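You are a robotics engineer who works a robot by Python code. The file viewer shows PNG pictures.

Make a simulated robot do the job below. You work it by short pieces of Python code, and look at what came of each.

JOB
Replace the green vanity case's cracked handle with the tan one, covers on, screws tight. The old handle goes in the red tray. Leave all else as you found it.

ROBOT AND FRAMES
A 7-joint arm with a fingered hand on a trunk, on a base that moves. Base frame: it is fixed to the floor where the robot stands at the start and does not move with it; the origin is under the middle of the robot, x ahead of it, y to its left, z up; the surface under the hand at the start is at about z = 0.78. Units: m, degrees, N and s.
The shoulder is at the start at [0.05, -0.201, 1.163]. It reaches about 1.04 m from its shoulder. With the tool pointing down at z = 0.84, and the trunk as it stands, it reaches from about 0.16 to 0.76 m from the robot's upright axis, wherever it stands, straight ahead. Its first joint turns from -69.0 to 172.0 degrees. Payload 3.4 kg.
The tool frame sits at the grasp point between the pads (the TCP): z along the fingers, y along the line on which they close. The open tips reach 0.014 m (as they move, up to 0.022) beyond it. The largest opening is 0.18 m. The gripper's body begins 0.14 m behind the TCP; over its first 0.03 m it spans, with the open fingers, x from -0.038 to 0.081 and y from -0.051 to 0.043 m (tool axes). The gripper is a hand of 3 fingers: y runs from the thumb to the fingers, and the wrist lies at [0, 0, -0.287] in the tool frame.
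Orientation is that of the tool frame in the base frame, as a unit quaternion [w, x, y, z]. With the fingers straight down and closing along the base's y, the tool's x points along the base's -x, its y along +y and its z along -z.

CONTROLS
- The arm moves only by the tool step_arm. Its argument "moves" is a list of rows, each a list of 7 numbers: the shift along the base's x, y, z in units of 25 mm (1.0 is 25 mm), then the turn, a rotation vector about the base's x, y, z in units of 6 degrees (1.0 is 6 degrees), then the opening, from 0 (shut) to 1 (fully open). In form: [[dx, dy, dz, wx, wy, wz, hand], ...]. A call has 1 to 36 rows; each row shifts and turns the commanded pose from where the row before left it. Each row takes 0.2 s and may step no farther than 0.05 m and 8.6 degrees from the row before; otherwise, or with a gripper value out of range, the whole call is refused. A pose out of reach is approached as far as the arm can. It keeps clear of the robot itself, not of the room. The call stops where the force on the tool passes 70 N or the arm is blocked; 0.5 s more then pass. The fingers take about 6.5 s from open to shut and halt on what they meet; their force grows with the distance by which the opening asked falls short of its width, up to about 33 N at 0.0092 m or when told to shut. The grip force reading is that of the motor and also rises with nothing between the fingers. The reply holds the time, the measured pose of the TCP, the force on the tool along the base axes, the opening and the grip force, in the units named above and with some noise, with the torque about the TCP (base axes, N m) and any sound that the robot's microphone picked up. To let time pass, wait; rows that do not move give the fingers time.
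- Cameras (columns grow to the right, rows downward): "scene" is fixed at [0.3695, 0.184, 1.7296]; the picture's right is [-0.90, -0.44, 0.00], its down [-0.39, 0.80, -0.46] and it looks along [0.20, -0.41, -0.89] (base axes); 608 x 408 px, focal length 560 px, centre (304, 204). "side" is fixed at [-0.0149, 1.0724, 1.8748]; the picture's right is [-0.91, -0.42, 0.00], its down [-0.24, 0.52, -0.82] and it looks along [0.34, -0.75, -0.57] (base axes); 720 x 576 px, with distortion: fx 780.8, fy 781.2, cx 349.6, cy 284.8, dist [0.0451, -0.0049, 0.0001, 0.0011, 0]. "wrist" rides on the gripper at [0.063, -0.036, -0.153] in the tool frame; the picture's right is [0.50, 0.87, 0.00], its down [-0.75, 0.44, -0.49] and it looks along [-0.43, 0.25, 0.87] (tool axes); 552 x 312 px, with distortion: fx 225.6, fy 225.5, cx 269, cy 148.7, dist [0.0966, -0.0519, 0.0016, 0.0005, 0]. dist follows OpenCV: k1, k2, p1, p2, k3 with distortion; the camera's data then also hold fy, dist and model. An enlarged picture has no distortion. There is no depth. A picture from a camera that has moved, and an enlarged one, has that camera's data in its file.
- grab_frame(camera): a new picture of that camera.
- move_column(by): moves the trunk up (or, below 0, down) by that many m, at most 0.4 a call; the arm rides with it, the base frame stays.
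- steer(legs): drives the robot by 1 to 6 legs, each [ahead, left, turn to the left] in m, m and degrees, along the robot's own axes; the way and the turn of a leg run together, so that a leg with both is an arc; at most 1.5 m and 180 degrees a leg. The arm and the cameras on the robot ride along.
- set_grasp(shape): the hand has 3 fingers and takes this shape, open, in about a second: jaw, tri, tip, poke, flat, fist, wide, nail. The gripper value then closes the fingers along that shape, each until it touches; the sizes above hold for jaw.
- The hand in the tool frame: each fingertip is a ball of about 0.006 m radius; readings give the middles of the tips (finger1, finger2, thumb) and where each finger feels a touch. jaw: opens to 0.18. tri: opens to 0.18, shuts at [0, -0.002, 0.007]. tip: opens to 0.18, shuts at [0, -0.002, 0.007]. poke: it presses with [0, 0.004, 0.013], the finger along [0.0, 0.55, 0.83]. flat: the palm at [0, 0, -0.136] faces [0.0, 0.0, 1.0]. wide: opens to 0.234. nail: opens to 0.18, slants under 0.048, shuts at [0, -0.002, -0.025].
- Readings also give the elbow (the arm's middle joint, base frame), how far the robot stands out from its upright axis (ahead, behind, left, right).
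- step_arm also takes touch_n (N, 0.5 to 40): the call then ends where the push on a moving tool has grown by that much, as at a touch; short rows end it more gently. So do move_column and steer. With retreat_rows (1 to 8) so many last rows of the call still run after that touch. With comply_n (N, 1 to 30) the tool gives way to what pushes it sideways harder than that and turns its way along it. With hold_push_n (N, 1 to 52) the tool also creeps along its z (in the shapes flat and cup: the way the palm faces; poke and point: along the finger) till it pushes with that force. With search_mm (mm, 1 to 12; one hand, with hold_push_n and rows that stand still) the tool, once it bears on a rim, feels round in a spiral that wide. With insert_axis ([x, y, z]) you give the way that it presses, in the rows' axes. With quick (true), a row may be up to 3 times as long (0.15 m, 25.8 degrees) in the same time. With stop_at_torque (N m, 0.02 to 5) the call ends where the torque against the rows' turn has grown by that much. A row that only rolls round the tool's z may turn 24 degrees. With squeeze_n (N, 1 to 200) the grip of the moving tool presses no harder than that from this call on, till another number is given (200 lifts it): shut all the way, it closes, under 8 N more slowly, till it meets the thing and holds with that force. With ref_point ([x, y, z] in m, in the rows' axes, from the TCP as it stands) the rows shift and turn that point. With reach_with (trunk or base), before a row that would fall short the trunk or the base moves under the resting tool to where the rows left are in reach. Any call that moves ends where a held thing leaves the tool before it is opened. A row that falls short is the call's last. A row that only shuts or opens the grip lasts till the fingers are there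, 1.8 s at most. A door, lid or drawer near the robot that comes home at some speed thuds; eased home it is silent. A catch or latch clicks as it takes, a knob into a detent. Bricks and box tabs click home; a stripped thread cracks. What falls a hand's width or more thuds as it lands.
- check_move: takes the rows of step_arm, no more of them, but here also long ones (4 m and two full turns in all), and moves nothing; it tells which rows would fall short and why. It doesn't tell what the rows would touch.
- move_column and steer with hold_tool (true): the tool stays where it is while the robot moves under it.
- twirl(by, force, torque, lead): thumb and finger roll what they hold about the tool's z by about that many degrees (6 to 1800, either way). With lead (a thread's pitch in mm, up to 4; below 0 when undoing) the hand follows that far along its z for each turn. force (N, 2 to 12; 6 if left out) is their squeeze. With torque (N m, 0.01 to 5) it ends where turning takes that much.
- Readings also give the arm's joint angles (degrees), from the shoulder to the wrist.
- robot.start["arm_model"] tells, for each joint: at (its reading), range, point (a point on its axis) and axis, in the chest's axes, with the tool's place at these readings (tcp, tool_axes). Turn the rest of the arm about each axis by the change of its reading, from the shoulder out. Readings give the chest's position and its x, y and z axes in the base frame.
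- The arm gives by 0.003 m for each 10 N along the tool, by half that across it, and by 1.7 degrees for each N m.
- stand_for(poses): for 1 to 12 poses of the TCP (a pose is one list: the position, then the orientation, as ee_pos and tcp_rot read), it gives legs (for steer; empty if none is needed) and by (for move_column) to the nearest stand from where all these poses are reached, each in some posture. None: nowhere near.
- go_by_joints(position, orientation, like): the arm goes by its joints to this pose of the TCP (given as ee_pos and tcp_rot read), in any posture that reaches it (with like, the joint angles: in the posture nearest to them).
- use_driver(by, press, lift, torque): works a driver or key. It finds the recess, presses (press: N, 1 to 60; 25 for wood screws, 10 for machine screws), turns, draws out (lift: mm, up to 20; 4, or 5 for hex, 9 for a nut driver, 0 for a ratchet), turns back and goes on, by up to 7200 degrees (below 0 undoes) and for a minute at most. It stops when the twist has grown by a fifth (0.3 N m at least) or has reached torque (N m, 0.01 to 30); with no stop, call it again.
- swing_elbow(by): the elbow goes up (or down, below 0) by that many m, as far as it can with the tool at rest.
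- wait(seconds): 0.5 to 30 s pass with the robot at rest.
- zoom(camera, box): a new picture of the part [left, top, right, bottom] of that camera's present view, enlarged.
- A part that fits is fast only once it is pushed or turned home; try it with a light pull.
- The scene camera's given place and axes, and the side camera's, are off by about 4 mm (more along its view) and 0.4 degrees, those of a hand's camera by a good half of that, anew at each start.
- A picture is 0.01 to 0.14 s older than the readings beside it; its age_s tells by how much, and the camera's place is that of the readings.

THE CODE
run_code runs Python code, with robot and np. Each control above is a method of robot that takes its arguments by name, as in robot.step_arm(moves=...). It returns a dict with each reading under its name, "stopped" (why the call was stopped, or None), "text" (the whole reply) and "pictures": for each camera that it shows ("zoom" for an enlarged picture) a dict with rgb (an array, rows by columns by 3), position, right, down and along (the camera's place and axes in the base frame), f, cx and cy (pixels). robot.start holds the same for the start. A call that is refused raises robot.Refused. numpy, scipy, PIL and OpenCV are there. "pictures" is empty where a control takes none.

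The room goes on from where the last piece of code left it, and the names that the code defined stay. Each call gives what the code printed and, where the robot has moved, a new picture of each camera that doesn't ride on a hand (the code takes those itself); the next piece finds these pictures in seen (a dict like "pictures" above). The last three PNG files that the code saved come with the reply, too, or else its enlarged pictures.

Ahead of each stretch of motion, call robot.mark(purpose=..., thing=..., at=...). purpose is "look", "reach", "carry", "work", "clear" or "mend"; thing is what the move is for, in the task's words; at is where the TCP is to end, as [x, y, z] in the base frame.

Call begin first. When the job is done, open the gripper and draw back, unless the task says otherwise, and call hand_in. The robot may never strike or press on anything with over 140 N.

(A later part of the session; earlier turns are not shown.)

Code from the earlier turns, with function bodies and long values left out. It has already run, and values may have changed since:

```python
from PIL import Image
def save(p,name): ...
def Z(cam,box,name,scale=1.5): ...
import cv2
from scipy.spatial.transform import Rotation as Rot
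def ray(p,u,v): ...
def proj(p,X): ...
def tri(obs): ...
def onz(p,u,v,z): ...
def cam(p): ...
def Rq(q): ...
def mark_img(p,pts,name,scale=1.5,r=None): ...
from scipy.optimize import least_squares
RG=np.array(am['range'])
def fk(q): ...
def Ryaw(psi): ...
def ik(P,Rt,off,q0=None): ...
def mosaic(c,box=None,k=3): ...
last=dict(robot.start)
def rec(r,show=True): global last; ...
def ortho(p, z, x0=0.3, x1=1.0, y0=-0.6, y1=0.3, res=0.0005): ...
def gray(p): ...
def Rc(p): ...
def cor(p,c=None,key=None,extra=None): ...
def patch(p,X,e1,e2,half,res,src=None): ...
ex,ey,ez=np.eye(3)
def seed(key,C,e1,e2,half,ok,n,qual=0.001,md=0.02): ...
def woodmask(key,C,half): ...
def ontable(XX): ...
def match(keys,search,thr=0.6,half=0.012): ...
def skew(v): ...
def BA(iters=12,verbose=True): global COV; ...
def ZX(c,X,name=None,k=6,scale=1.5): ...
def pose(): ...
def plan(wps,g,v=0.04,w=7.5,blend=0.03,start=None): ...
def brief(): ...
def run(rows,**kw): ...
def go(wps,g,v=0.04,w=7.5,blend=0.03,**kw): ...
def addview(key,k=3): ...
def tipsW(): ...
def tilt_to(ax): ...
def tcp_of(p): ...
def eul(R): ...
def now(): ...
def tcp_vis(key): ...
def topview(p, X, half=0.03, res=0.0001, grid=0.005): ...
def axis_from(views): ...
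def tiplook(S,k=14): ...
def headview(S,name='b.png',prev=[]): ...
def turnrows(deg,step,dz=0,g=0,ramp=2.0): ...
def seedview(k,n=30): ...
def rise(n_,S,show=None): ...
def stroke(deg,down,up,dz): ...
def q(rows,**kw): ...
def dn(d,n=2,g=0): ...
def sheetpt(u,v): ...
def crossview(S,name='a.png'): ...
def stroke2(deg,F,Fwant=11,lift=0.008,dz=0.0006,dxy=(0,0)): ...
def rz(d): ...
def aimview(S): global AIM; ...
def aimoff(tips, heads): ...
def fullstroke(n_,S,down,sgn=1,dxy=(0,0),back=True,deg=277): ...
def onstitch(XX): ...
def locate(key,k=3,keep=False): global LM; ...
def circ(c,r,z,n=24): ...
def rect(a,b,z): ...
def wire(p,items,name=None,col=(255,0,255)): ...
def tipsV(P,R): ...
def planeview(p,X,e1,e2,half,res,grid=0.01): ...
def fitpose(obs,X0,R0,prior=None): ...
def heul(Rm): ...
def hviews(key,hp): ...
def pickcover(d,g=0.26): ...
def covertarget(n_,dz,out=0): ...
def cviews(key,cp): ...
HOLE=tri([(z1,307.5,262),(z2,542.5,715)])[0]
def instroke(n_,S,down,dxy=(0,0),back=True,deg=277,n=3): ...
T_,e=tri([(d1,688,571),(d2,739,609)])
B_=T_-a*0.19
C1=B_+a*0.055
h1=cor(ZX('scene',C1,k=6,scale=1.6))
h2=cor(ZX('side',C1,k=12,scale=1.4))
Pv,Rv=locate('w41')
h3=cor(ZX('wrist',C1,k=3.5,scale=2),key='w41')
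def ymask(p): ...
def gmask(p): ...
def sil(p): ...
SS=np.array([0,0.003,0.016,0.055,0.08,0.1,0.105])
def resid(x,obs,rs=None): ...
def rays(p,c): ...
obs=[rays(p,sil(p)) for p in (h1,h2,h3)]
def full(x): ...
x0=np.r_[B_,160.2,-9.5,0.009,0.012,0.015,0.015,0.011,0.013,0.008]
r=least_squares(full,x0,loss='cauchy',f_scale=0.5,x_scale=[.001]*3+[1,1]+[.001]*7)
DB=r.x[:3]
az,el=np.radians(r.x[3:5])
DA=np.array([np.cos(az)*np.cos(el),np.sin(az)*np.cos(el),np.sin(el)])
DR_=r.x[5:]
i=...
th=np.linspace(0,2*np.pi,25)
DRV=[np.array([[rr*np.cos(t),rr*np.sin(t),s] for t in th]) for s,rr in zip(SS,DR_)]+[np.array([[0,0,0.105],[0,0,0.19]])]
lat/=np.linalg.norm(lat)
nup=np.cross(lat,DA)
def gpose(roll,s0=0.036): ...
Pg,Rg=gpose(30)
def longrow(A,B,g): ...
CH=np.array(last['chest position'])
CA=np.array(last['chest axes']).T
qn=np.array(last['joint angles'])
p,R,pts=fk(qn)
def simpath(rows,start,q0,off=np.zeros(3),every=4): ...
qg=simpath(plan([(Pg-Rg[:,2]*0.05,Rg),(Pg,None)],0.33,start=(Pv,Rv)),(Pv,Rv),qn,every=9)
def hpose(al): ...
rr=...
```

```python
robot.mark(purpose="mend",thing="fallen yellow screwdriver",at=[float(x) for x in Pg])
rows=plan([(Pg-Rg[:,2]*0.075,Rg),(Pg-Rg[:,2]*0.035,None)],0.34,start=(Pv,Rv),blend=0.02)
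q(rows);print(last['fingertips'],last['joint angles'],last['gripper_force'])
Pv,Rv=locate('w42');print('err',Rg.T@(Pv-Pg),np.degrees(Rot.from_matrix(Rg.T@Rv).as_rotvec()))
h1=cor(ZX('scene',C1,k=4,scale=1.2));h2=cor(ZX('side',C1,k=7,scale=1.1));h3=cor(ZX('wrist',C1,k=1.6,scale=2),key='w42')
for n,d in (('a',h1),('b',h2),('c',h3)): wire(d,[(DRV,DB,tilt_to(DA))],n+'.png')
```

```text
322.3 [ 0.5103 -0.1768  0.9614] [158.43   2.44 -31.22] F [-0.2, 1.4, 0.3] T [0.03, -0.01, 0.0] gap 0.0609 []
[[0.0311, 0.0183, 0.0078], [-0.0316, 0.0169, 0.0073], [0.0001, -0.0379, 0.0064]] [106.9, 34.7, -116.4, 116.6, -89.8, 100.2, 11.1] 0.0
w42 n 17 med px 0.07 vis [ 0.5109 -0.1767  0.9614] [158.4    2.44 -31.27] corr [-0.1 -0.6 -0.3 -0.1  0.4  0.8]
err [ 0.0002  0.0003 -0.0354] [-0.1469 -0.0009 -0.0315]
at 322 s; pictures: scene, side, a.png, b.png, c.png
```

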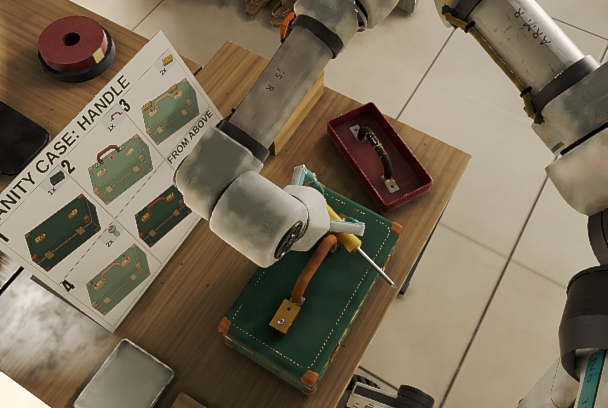

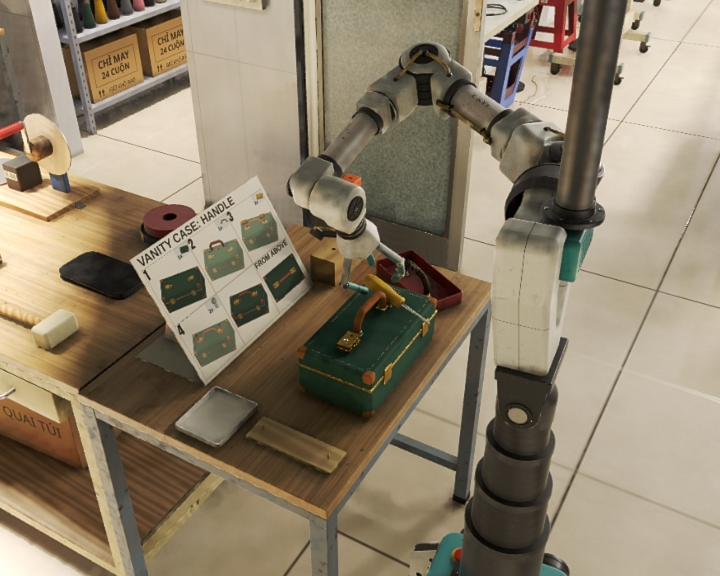

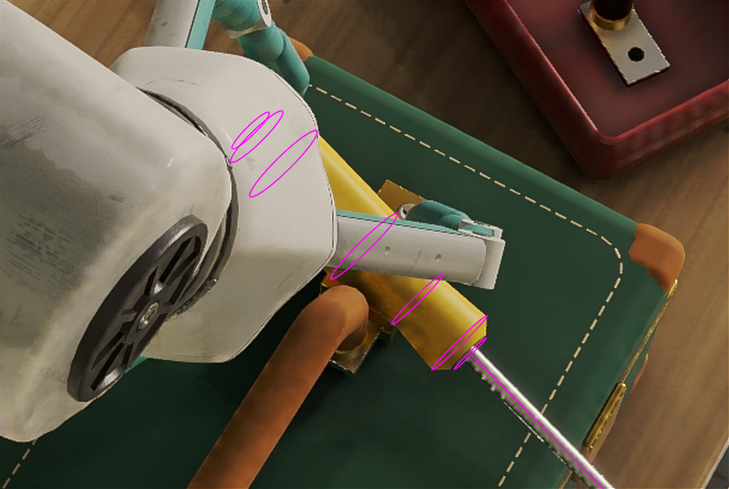

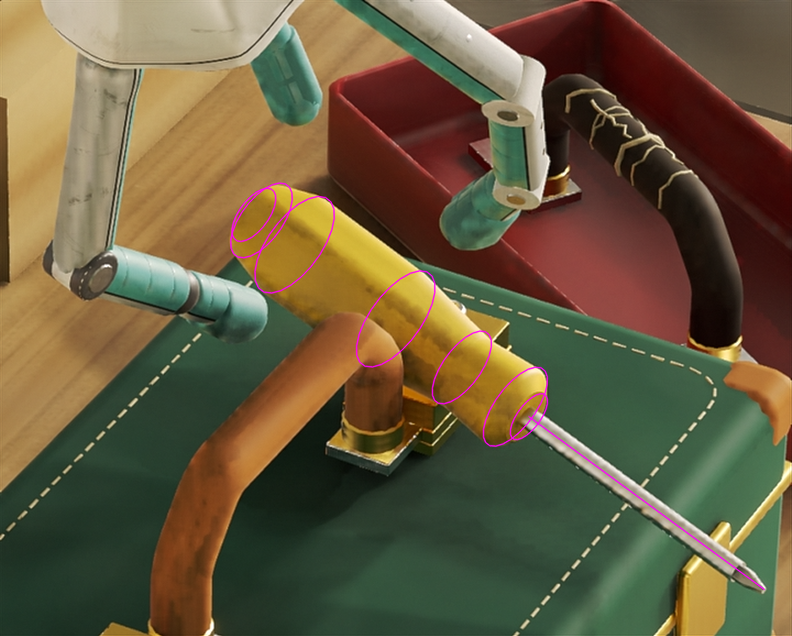

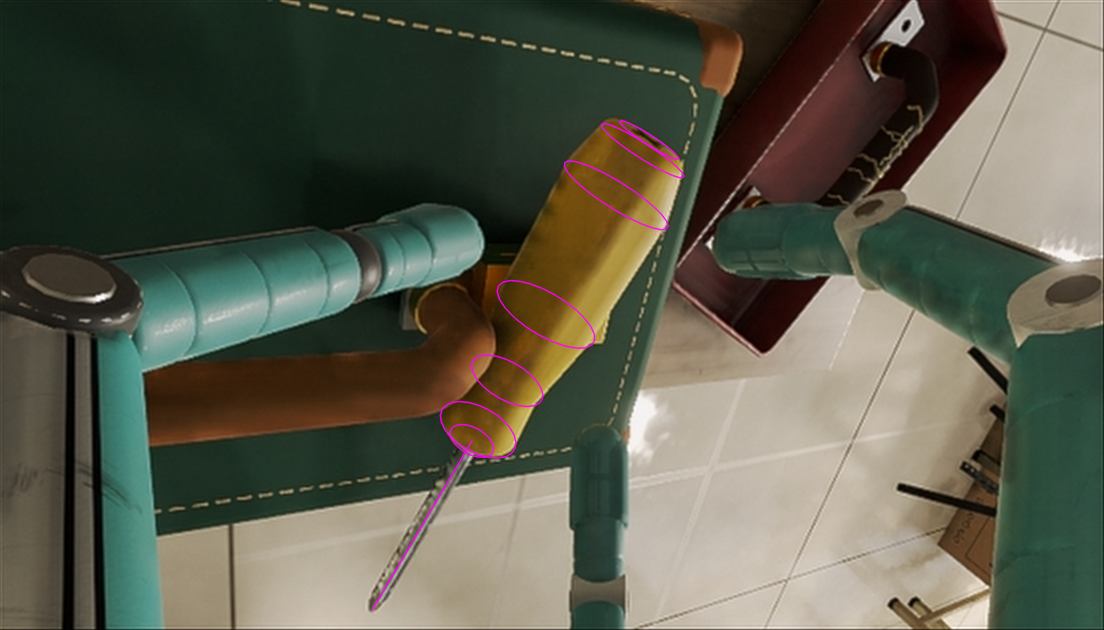

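```python
d=Pg-Rg[:,2]*0.001-Pv
rows=[[*(d*f/0.025),0,0,0,g] for f,g in ((0.2,0.34),(0.3,0.33),(0.3,0.31),(0.2,0.30))]
r=q(rows,touch_n=6)
if not r['stopped']:
    q([[0,0,0,0,0,0,0.19]]*3)
print(last['fingertips'],last['gripper_force'],last.get('touch'))
def drvlook(key):
    global Pv,Rv,h1,h2,h3
    Pv,Rv=now()
    h2=cor(ZX('side',C1,k=7,scale=1.1));h3=cor(ZX('wrist',C1,k=1.3,scale=2))
    for n,d in (('b',h2),('c',h3)): wire(d,[(DRV,DB,tilt_to(DA))],n+'.png')
drvlook('w43');print('err',Rg.T@(Pv-Pg))
```

```text
324.2 [ 0.5079 -0.195   0.9316] [158.43   2.39 -31.23] F [0.2, 0.6, 1.2] T [-0.01, 0.02, 0.01] gap 0.0526 []
325.9 [ 0.5078 -0.1951  0.9315] [158.44   2.4  -31.2 ] F [0.1, -0.2, -0.1] T [-0.03, -0.02, 0.0] gap 0.0349 ['mean force: [0.22, 0.18, 0.22]']
[[0.0167, 0.0132, 0.006], [-0.0158, 0.0132, 0.0059], [0.0, -0.0233, 0.0074]] 1.3 [[0.0173, 0.0076, 0.0063], [-0.0163, 0.0081, 0.0054], [0.0004, -0.0203, 0.0074]]
err [-0.0013  0.0011 -0.0002]
at 326 s; pictures: scene, side, b.png, c.png
```

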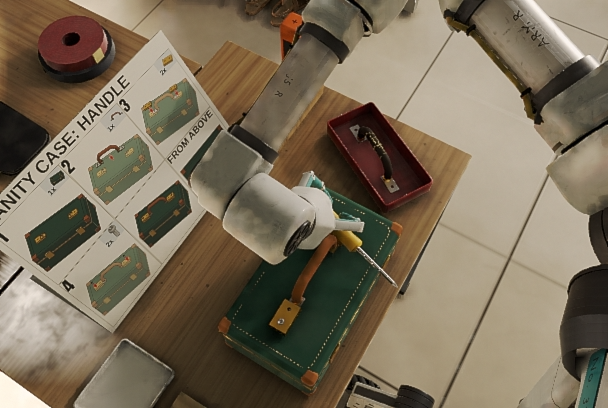

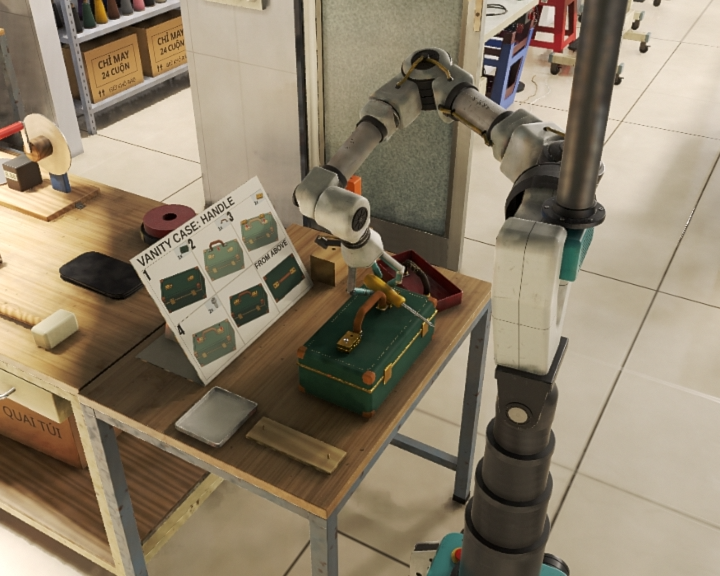

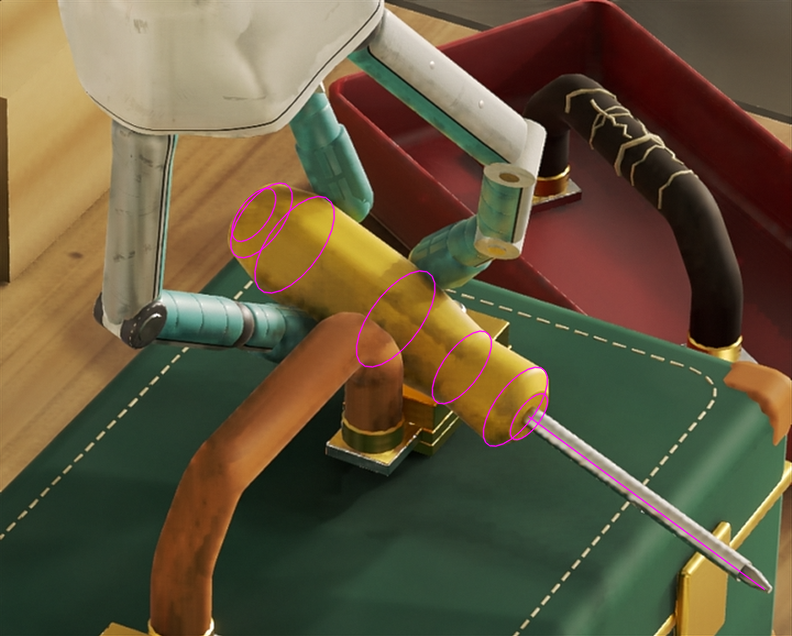

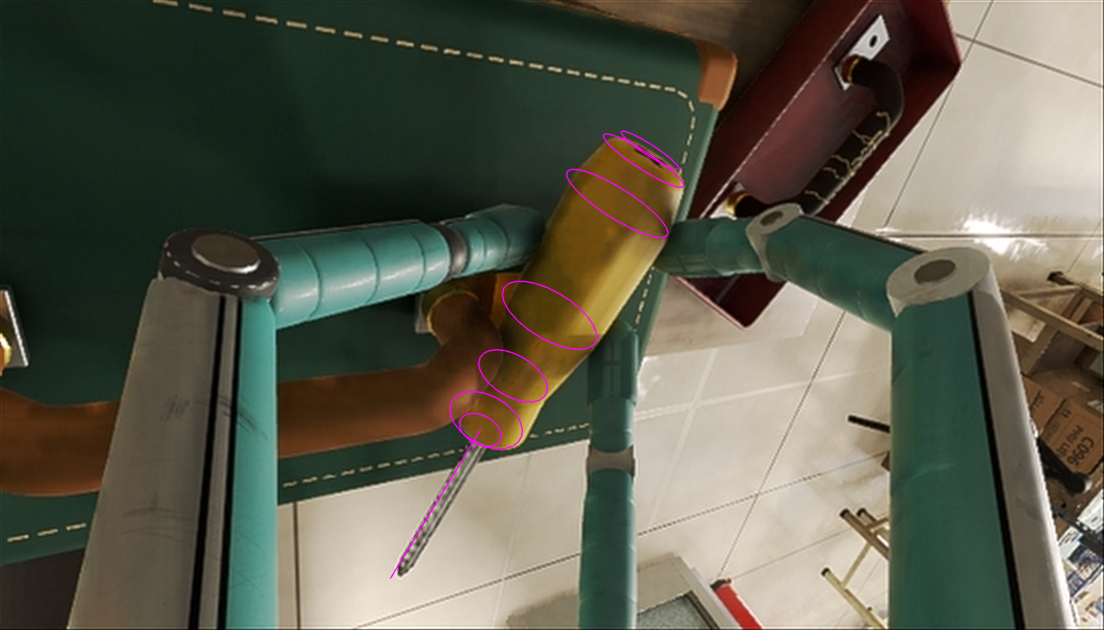

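```python
q([[0,0,0,0,0,0,0.155]]*2)
print(last['fingertips'],last['gripper_force'],last.get('touch'))
drvlook('')
```

```text
327.2 [ 0.5077 -0.1951  0.9315] [158.46   2.4  -31.21] F [0.3, 0.3, 0.8] T [0.0, -0.02, 0.03] gap 0.0309 ['mean force: [-0.11, -0.19, 0.3]']
[[0.0047, 0.0113, 0.003], [-0.0056, 0.0106, 0.0036], [0.0003, -0.0225, 0.007]] 12.0 [[0.0045, 0.0078, 0.0036], [-0.0047, 0.0076, 0.0037], [0.0004, -0.0206, 0.0067]]
at 327 s; pictures: scene, side, b.png, c.png
```

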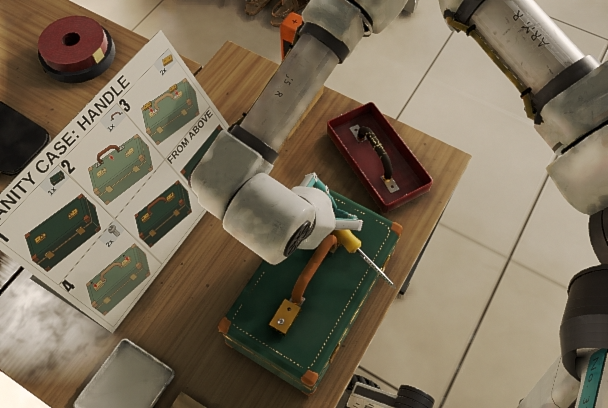

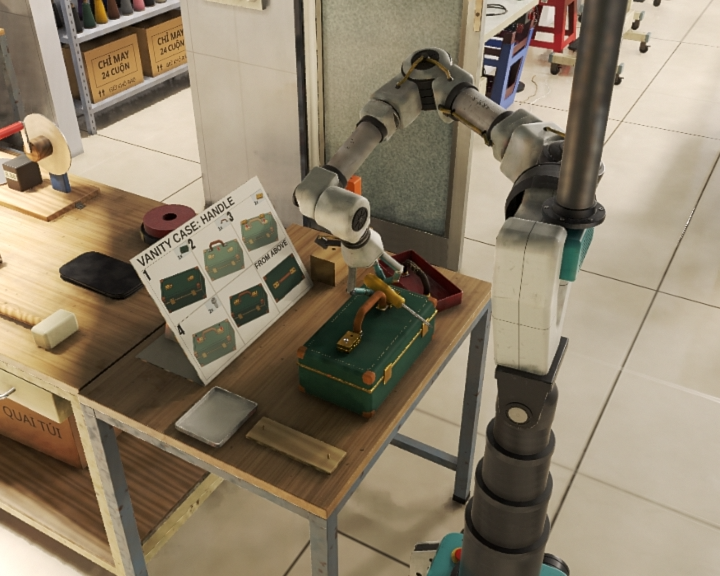

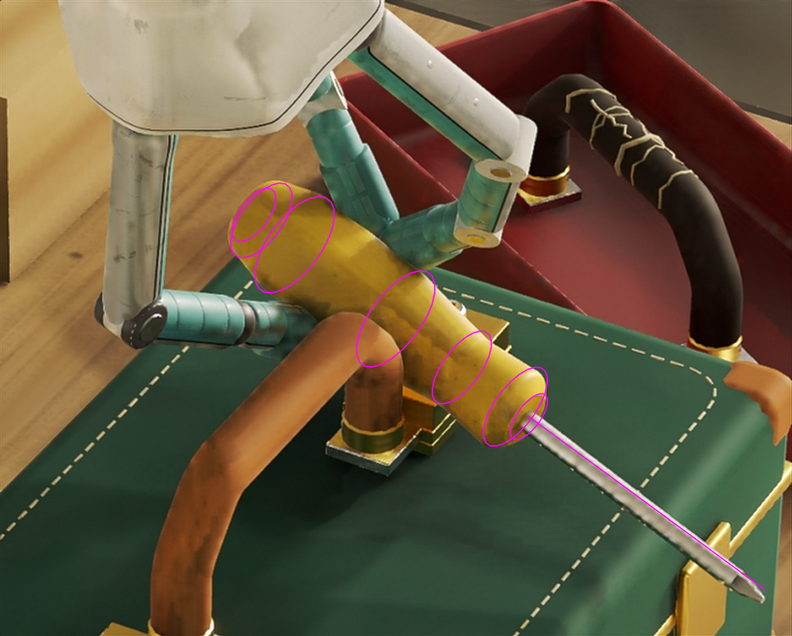

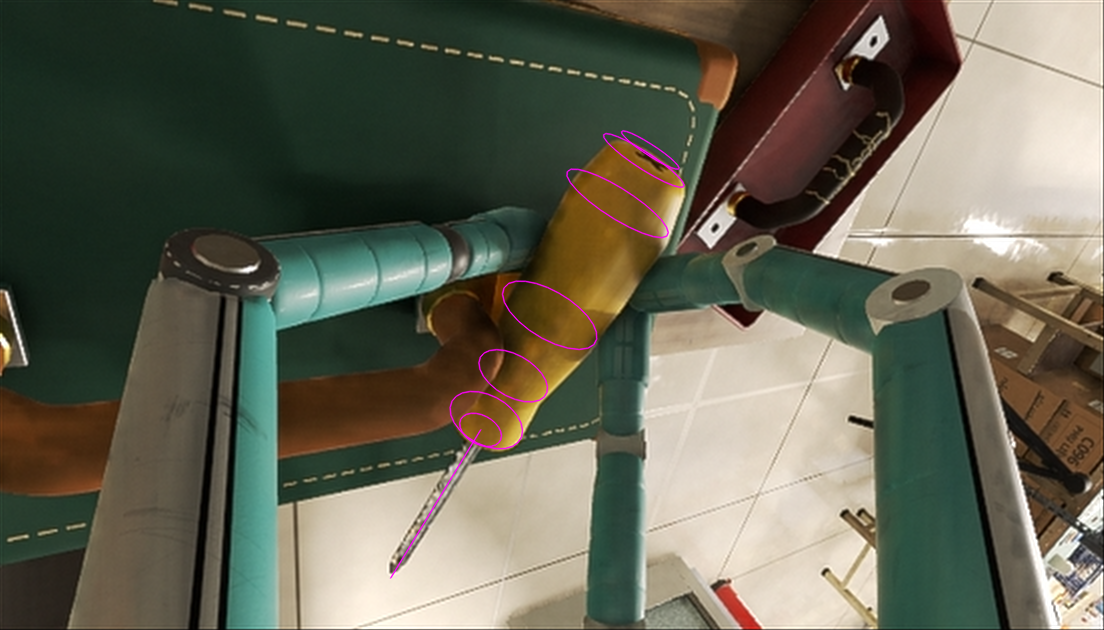

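```python
G=0.138
q([[0,0,0,0,0,0,G]])
ft=np.array(last['fingertips']);print(ft.tolist(),last['gripper_force'],last.get('touch'))
if ft[0,0]-ft[1,0]>0.006 and abs(ft[0,2]-ft[1,2])<0.004:
    P0,R0=now()
    q(plan([(P0+[0,-0.005,0.04],None)],G,v=0.015,start=(P0,R0)));print(last['fingertips'],last['gripper_force'],last.get('touch'))
C1=now()[0]+DA*0.04;drvlook('')
```

```text
328.1 [ 0.5076 -0.1953  0.9318] [158.5    2.43 -31.19] F [0.0, -0.9, 1.0] T [0.02, 0.03, 0.0] gap 0.0308 ['mean force: [-0.25, -0.81, 0.84]']
[[0.0028, 0.0114, 0.002], [-0.0055, 0.0108, 0.003], [-0.0008, -0.0232, 0.0061]] 22.4 [[0.0024, 0.0079, 0.0029], [-0.0049, 0.0081, 0.0044], [0.0003, -0.0192, 0.0053]]
329.8 [ 0.5097 -0.1986  0.9706] [158.49   2.34 -31.17] F [0.3, -0.4, -0.2] T [-0.03, -0.04, 0.02] gap 0.0316 []
[[-0.0009, 0.0094, 0.0009], [-0.0091, 0.0078, 0.0044], [-0.0001, -0.0253, 0.0062]] 23.9 [[-0.001, 0.0074, 0.0038], [-0.0088, 0.005, 0.0054], [-0.0001, -0.0221, 0.0054]]
at 330 s; pictures: scene, side, b.png, c.png
```

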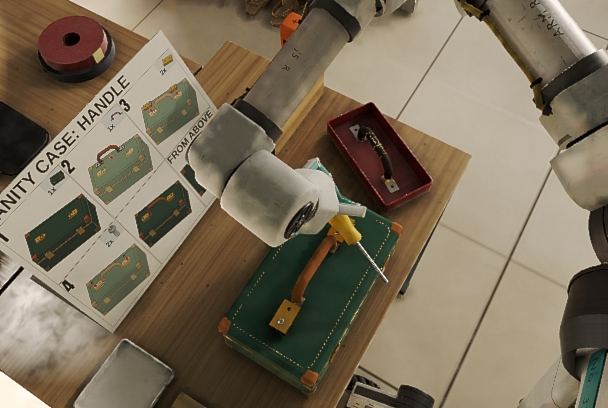

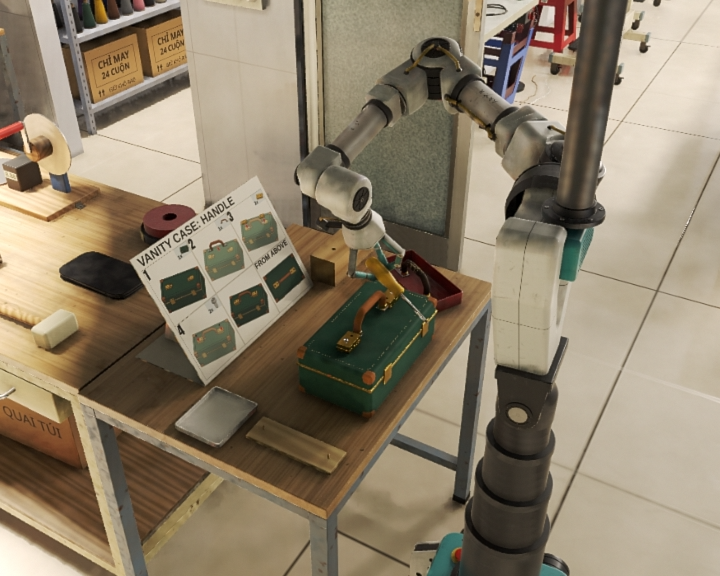

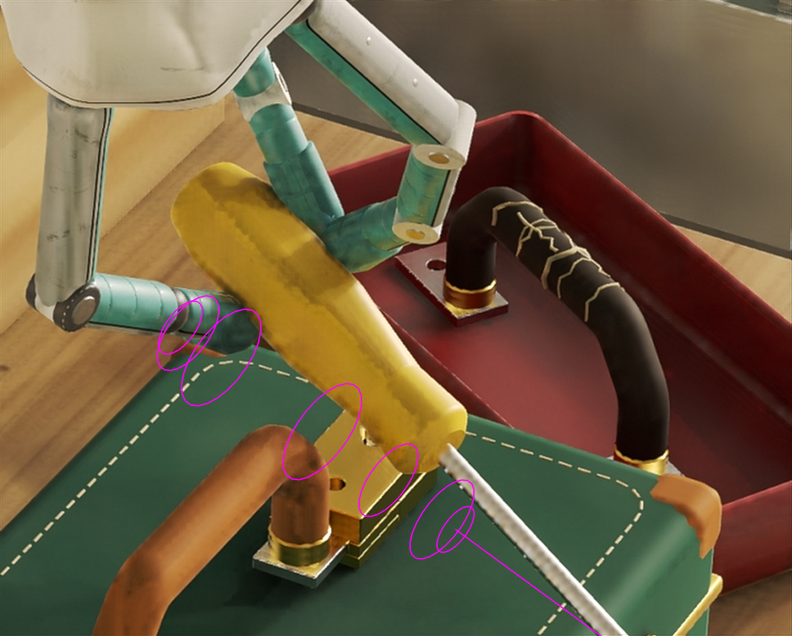

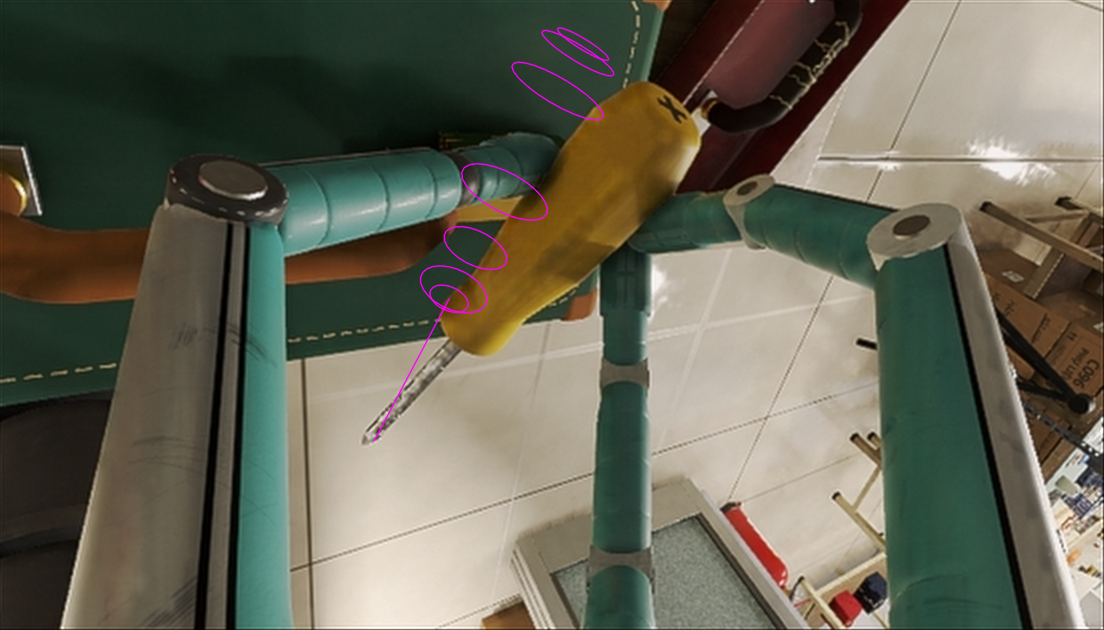

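```python
def hpose2(al,pit,ztcp):
    Ph,Rh=hpose(al);Rh=Rot.from_rotvec(-Rh[:,1]*np.radians(pit)).as_matrix()@Rh
    o=Rh@np.array([0,-0.008,0.006]);return np.array([HOLE[0]-o[0],HOLE[1]-o[1],ztcp]),Rh
P0,R0=Pv,Rv
for pit,al in ((14,26),(14,32),(5,30),(0,25)):
    Ph,Rh=hpose2(al,pit,1.035);assert Rh[2,2]<=1e-6
    Rm=Rot.from_rotvec(Rot.from_matrix(Rh@R0.T).as_rotvec()*0.38).as_matrix()@R0
    rows=plan([((0.555,-0.25,1.075),Rm),(Ph,Rh)],G,v=0.032,w=7.5,blend=0.05,start=(P0,R0))
    t=robot.check_move(moves=rows)['text']
    if t.startswith('every'):
        q(rows);break
    print(t)
print(pit,al,last['fingertips'],last['gripper_force'],last.get('touch'),last['joint angles'])
Pv,Rv=now();C1=np.array([HOLE[0],HOLE[1],0.955])
h1=cor(ZX('scene',C1,k=2.6,scale=1.5));h2=cor(ZX('side',C1,k=4.5,scale=1.4));h3=cor(ZX('wrist',C1,k=1,scale=2))
for n,d in (('a',h1),('b',h2),('c',h3)): Image.fromarray(d['rgb']).save(n+'.png')
```

```text
would fall short: row 14, 15 (row 14: joint 3, 7 at its end (1 is at the shoulder); short by 0.01 m and 3.0 degrees; another posture of the arm reaches the last pose; with reach_with the robot looks for a place from which the rows are in reach)
fingertips at the last pose, as now bent (base frame): [[0.721, -0.413, 1.035], [0.721, -0.411, 1.026], [0.71, -0.379, 1.035]]
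would fall short: row 14, 15 (row 14: joint 3, 7 at its end (1 is at the shoulder); short by 0.015 m and 4.0 degrees; another posture of the arm reaches the last pose; with reach_with the robot looks for a place from which the rows are in reach)
fingertips at the last pose, as now bent (base frame): [[0.723, -0.412, 1.035], [0.723, -0.41, 1.026], [0.709, -0.38, 1.035]]
would fall short: row 15, 16 (row 15: joint 1, 3 at its end (1 is at the shoulder); short by 0.016 m and 5.0 degrees; another posture of the arm reaches the last pose; with reach_with the robot looks for a place from which the rows are in reach)
fingertips at the last pose, as now bent (base frame): [[0.722, -0.412, 1.035], [0.723, -0.409, 1.027], [0.709, -0.379, 1.036]]
would fall short: row 7, 8, 9 (row 7: joint 3, 4 at its end (1 is at the shoulder); short by 0.009 m and 4.0 degrees; another posture of the arm reaches the last pose; with reach_with the robot looks for a place from which the rows are in reach)
fingertips at the last pose, as now bent (base frame): [[0.72, -0.413, 1.035], [0.722, -0.41, 1.027], [0.71, -0.379, 1.036]]
0 25 [[-0.0009, 0.0094, 0.0009], [-0.0091, 0.0078, 0.0044], [-0.0001, -0.0253, 0.0062]] 23.9 [[-0.001, 0.0074, 0.0038], [-0.0088, 0.005, 0.0054], [-0.0001, -0.0221, 0.0054]] [108.6, 38.3, -117.0, 118.3, -90.5, 100.6, 8.8]
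at 330 s; pictures: scene, side, a.png, b.png, c.png
```

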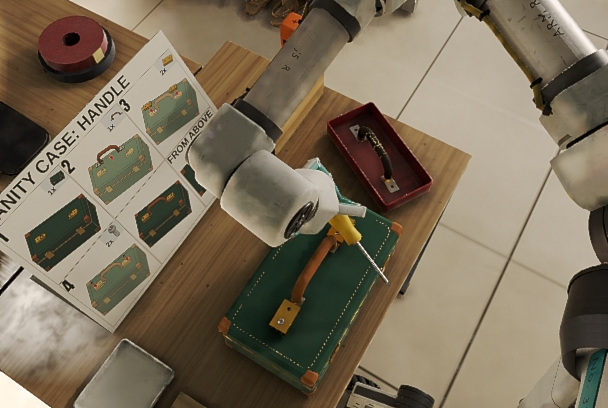

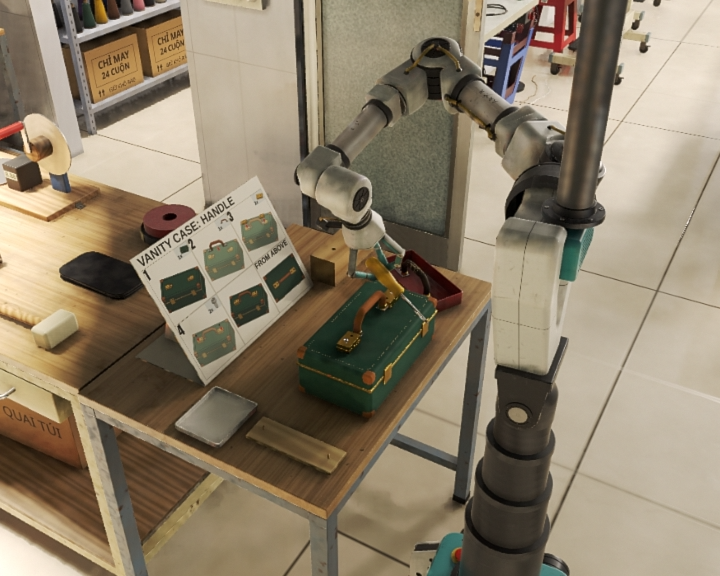

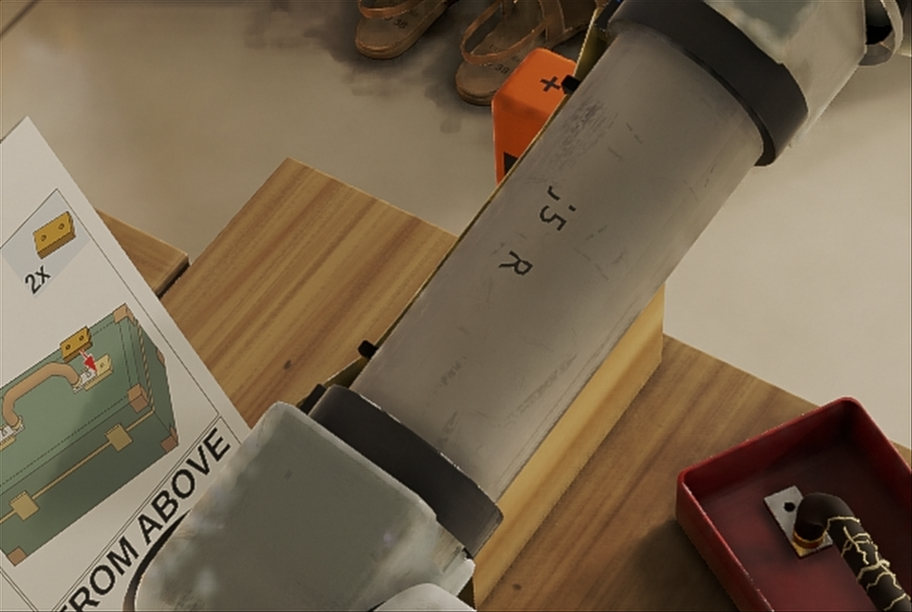

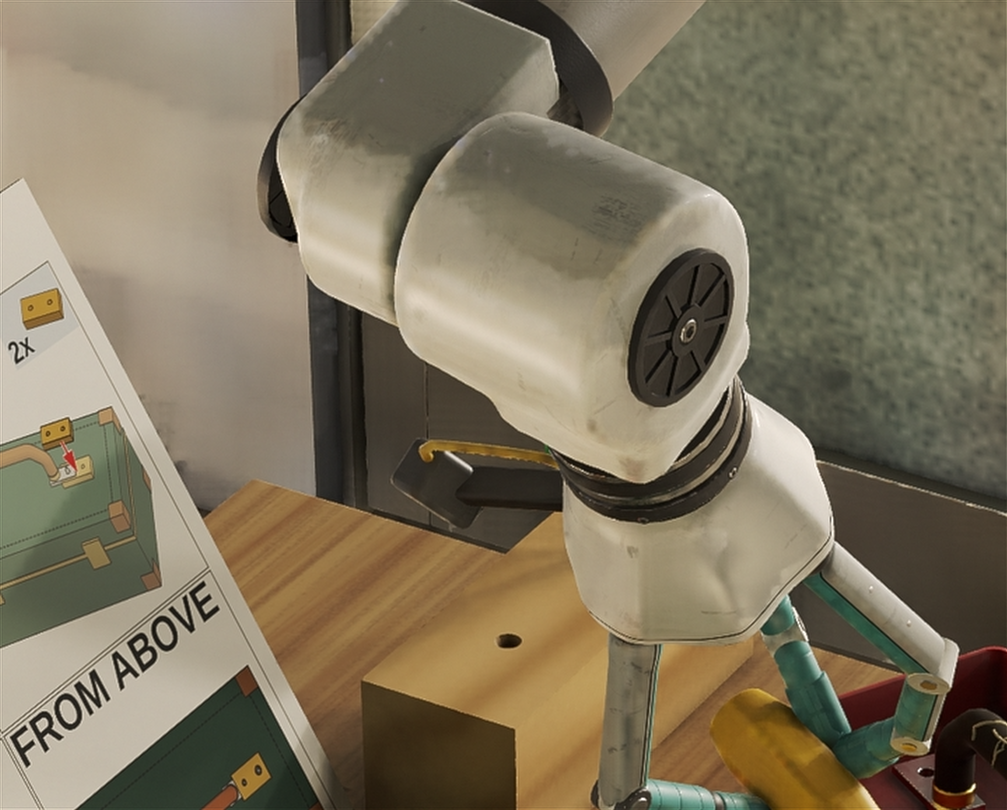

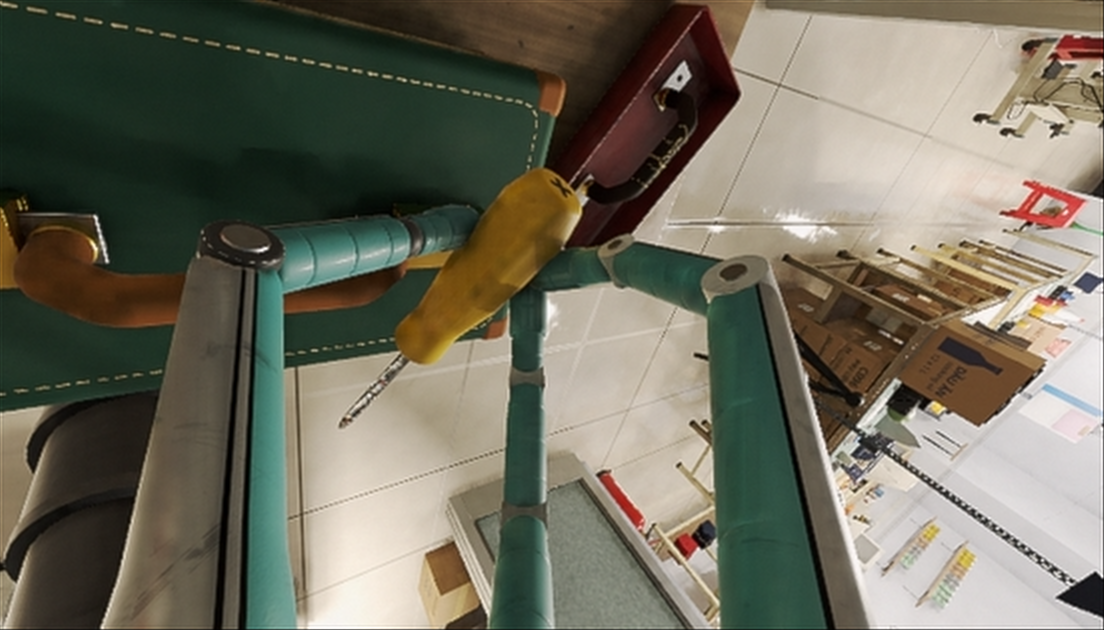

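```python
C1=Pv+np.array([-0.05,0.015,-0.03])
h1=cor(ZX('scene',C1,k=3.5,scale=1.5));h2=cor(ZX('side',C1,k=6,scale=1.4));h3=cor(ZX('wrist',C1,k=1.6,scale=2))
for n,d in (('a',h1),('b',h2),('c',h3)): Image.fromarray(d['rgb']).save(n+'.png')
def chk(W,g=0.138):
    return robot.check_move(moves=[longrow(W[i],W[i+1],g) for i in range(len(W)-1)])['text'].split('\n')[0][:130]
for pit in (5,15,25):
  for al in (-45,-30,-15,0,15,30,45):
    Ph,Rh=hpose2(al,pit,1.03)
    Rm=Rot.from_rotvec(Rot.from_matrix(Rh@R0.T).as_rotvec()*0.3).as_matrix()@R0
    print(pit,al,chk([(P0,R0),(np.array((0.57,-0.26,1.06)),Rm),(Ph,Rh),(Ph-[0,0,0.045],Rh),(Ph-[0,0,0.09],Rh)]))
```

```text
5 -45 every row is in reach
5 -30 would fall short: row 2, 3, 4 (row 2: joint 3, 5 at its end (1 is at the shoulder); short by 0.046 m and 13.0 degrees; another pos
5 -15 would fall short: row 2, 3, 4 (row 2: joint 4, 5 at its end (1 is at the shoulder); short by 0.072 m and 20.0 degrees; another pos
5 0 would fall short: row 2, 3, 4 (row 2: joint 3, 5 at its end (1 is at the shoulder); short by 0.033 m and 10.0 degrees; another pos
5 15 every row is in reach
5 30 would fall short: row 2, 3, 4 (row 2: joint 3, 7 at its end (1 is at the shoulder); short by 0.044 m and 16.0 degrees; another pos
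5 45 would fall short: row 2, 3, 4 (row 2: joint 3, 7 at its end (1 is at the shoulder); short by 0.052 m and 20.0 degrees; another pos
15 -45 every row is in reach
15 -30 would fall short: row 2, 3, 4 (row 2: joint 3, 5 at its end (1 is at the shoulder); short by 0.021 m and 5.0 degrees; another post
15 -15 would fall short: row 2 (row 2: joint 5 at its end (1 is at the shoulder); short by 0.039 m and 11.0 degrees; another posture of t
15 0 would fall short: row 3, 4 (row 3: joint 3, 5 at its end (1 is at the shoulder); short by 0.023 m and 0.0 degrees; another posture
15 15 every row is in reach
15 30 would fall short: row 2, 3, 4 (row 2: joint 3, 7 at its end (1 is at the shoulder); short by 0.021 m and 7.0 degrees; another post
15 45 would fall short: row 2, 3, 4 (row 2: joint 3, 7 at its end (1 is at the shoulder); short by 0.035 m and 12.0 degrees; another pos
25 -45 every row is in reach
25 -30 would fall short: row 4 (row 4: joint 3, 5 at its end (1 is at the shoulder); short by 0.035 m and 1.0 degrees; another posture of
25 -15 would fall short: row 3 (row 3: joint 5 at its end (1 is at the shoulder); short by 0.023 m and 0.0 degrees; another posture of th
25 0 would fall short: row 4 (row 4: joint 3, 5 at its end (1 is at the shoulder); short by 0.011 m and 0.0 degrees; another posture of
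25 15 would fall short: row 4 (row 4: joint 3, 7 at its end (1 is at the shoulder); short by 0.046 m and 0.0 degrees; another posture of
25 30 would fall short: row 3, 4 (row 3: joint 3, 7 at its end (1 is at the shoulder); short by 0.035 m and 0.0 degrees; another posture
25 45 would fall short: row 2, 3, 4 (row 2: joint 3, 7 at its end (1 is at the shoulder); short by 0.018 m and 6.0 degrees; another post
at 330 s; pictures: scene, side, a.png, b.png, c.png
```

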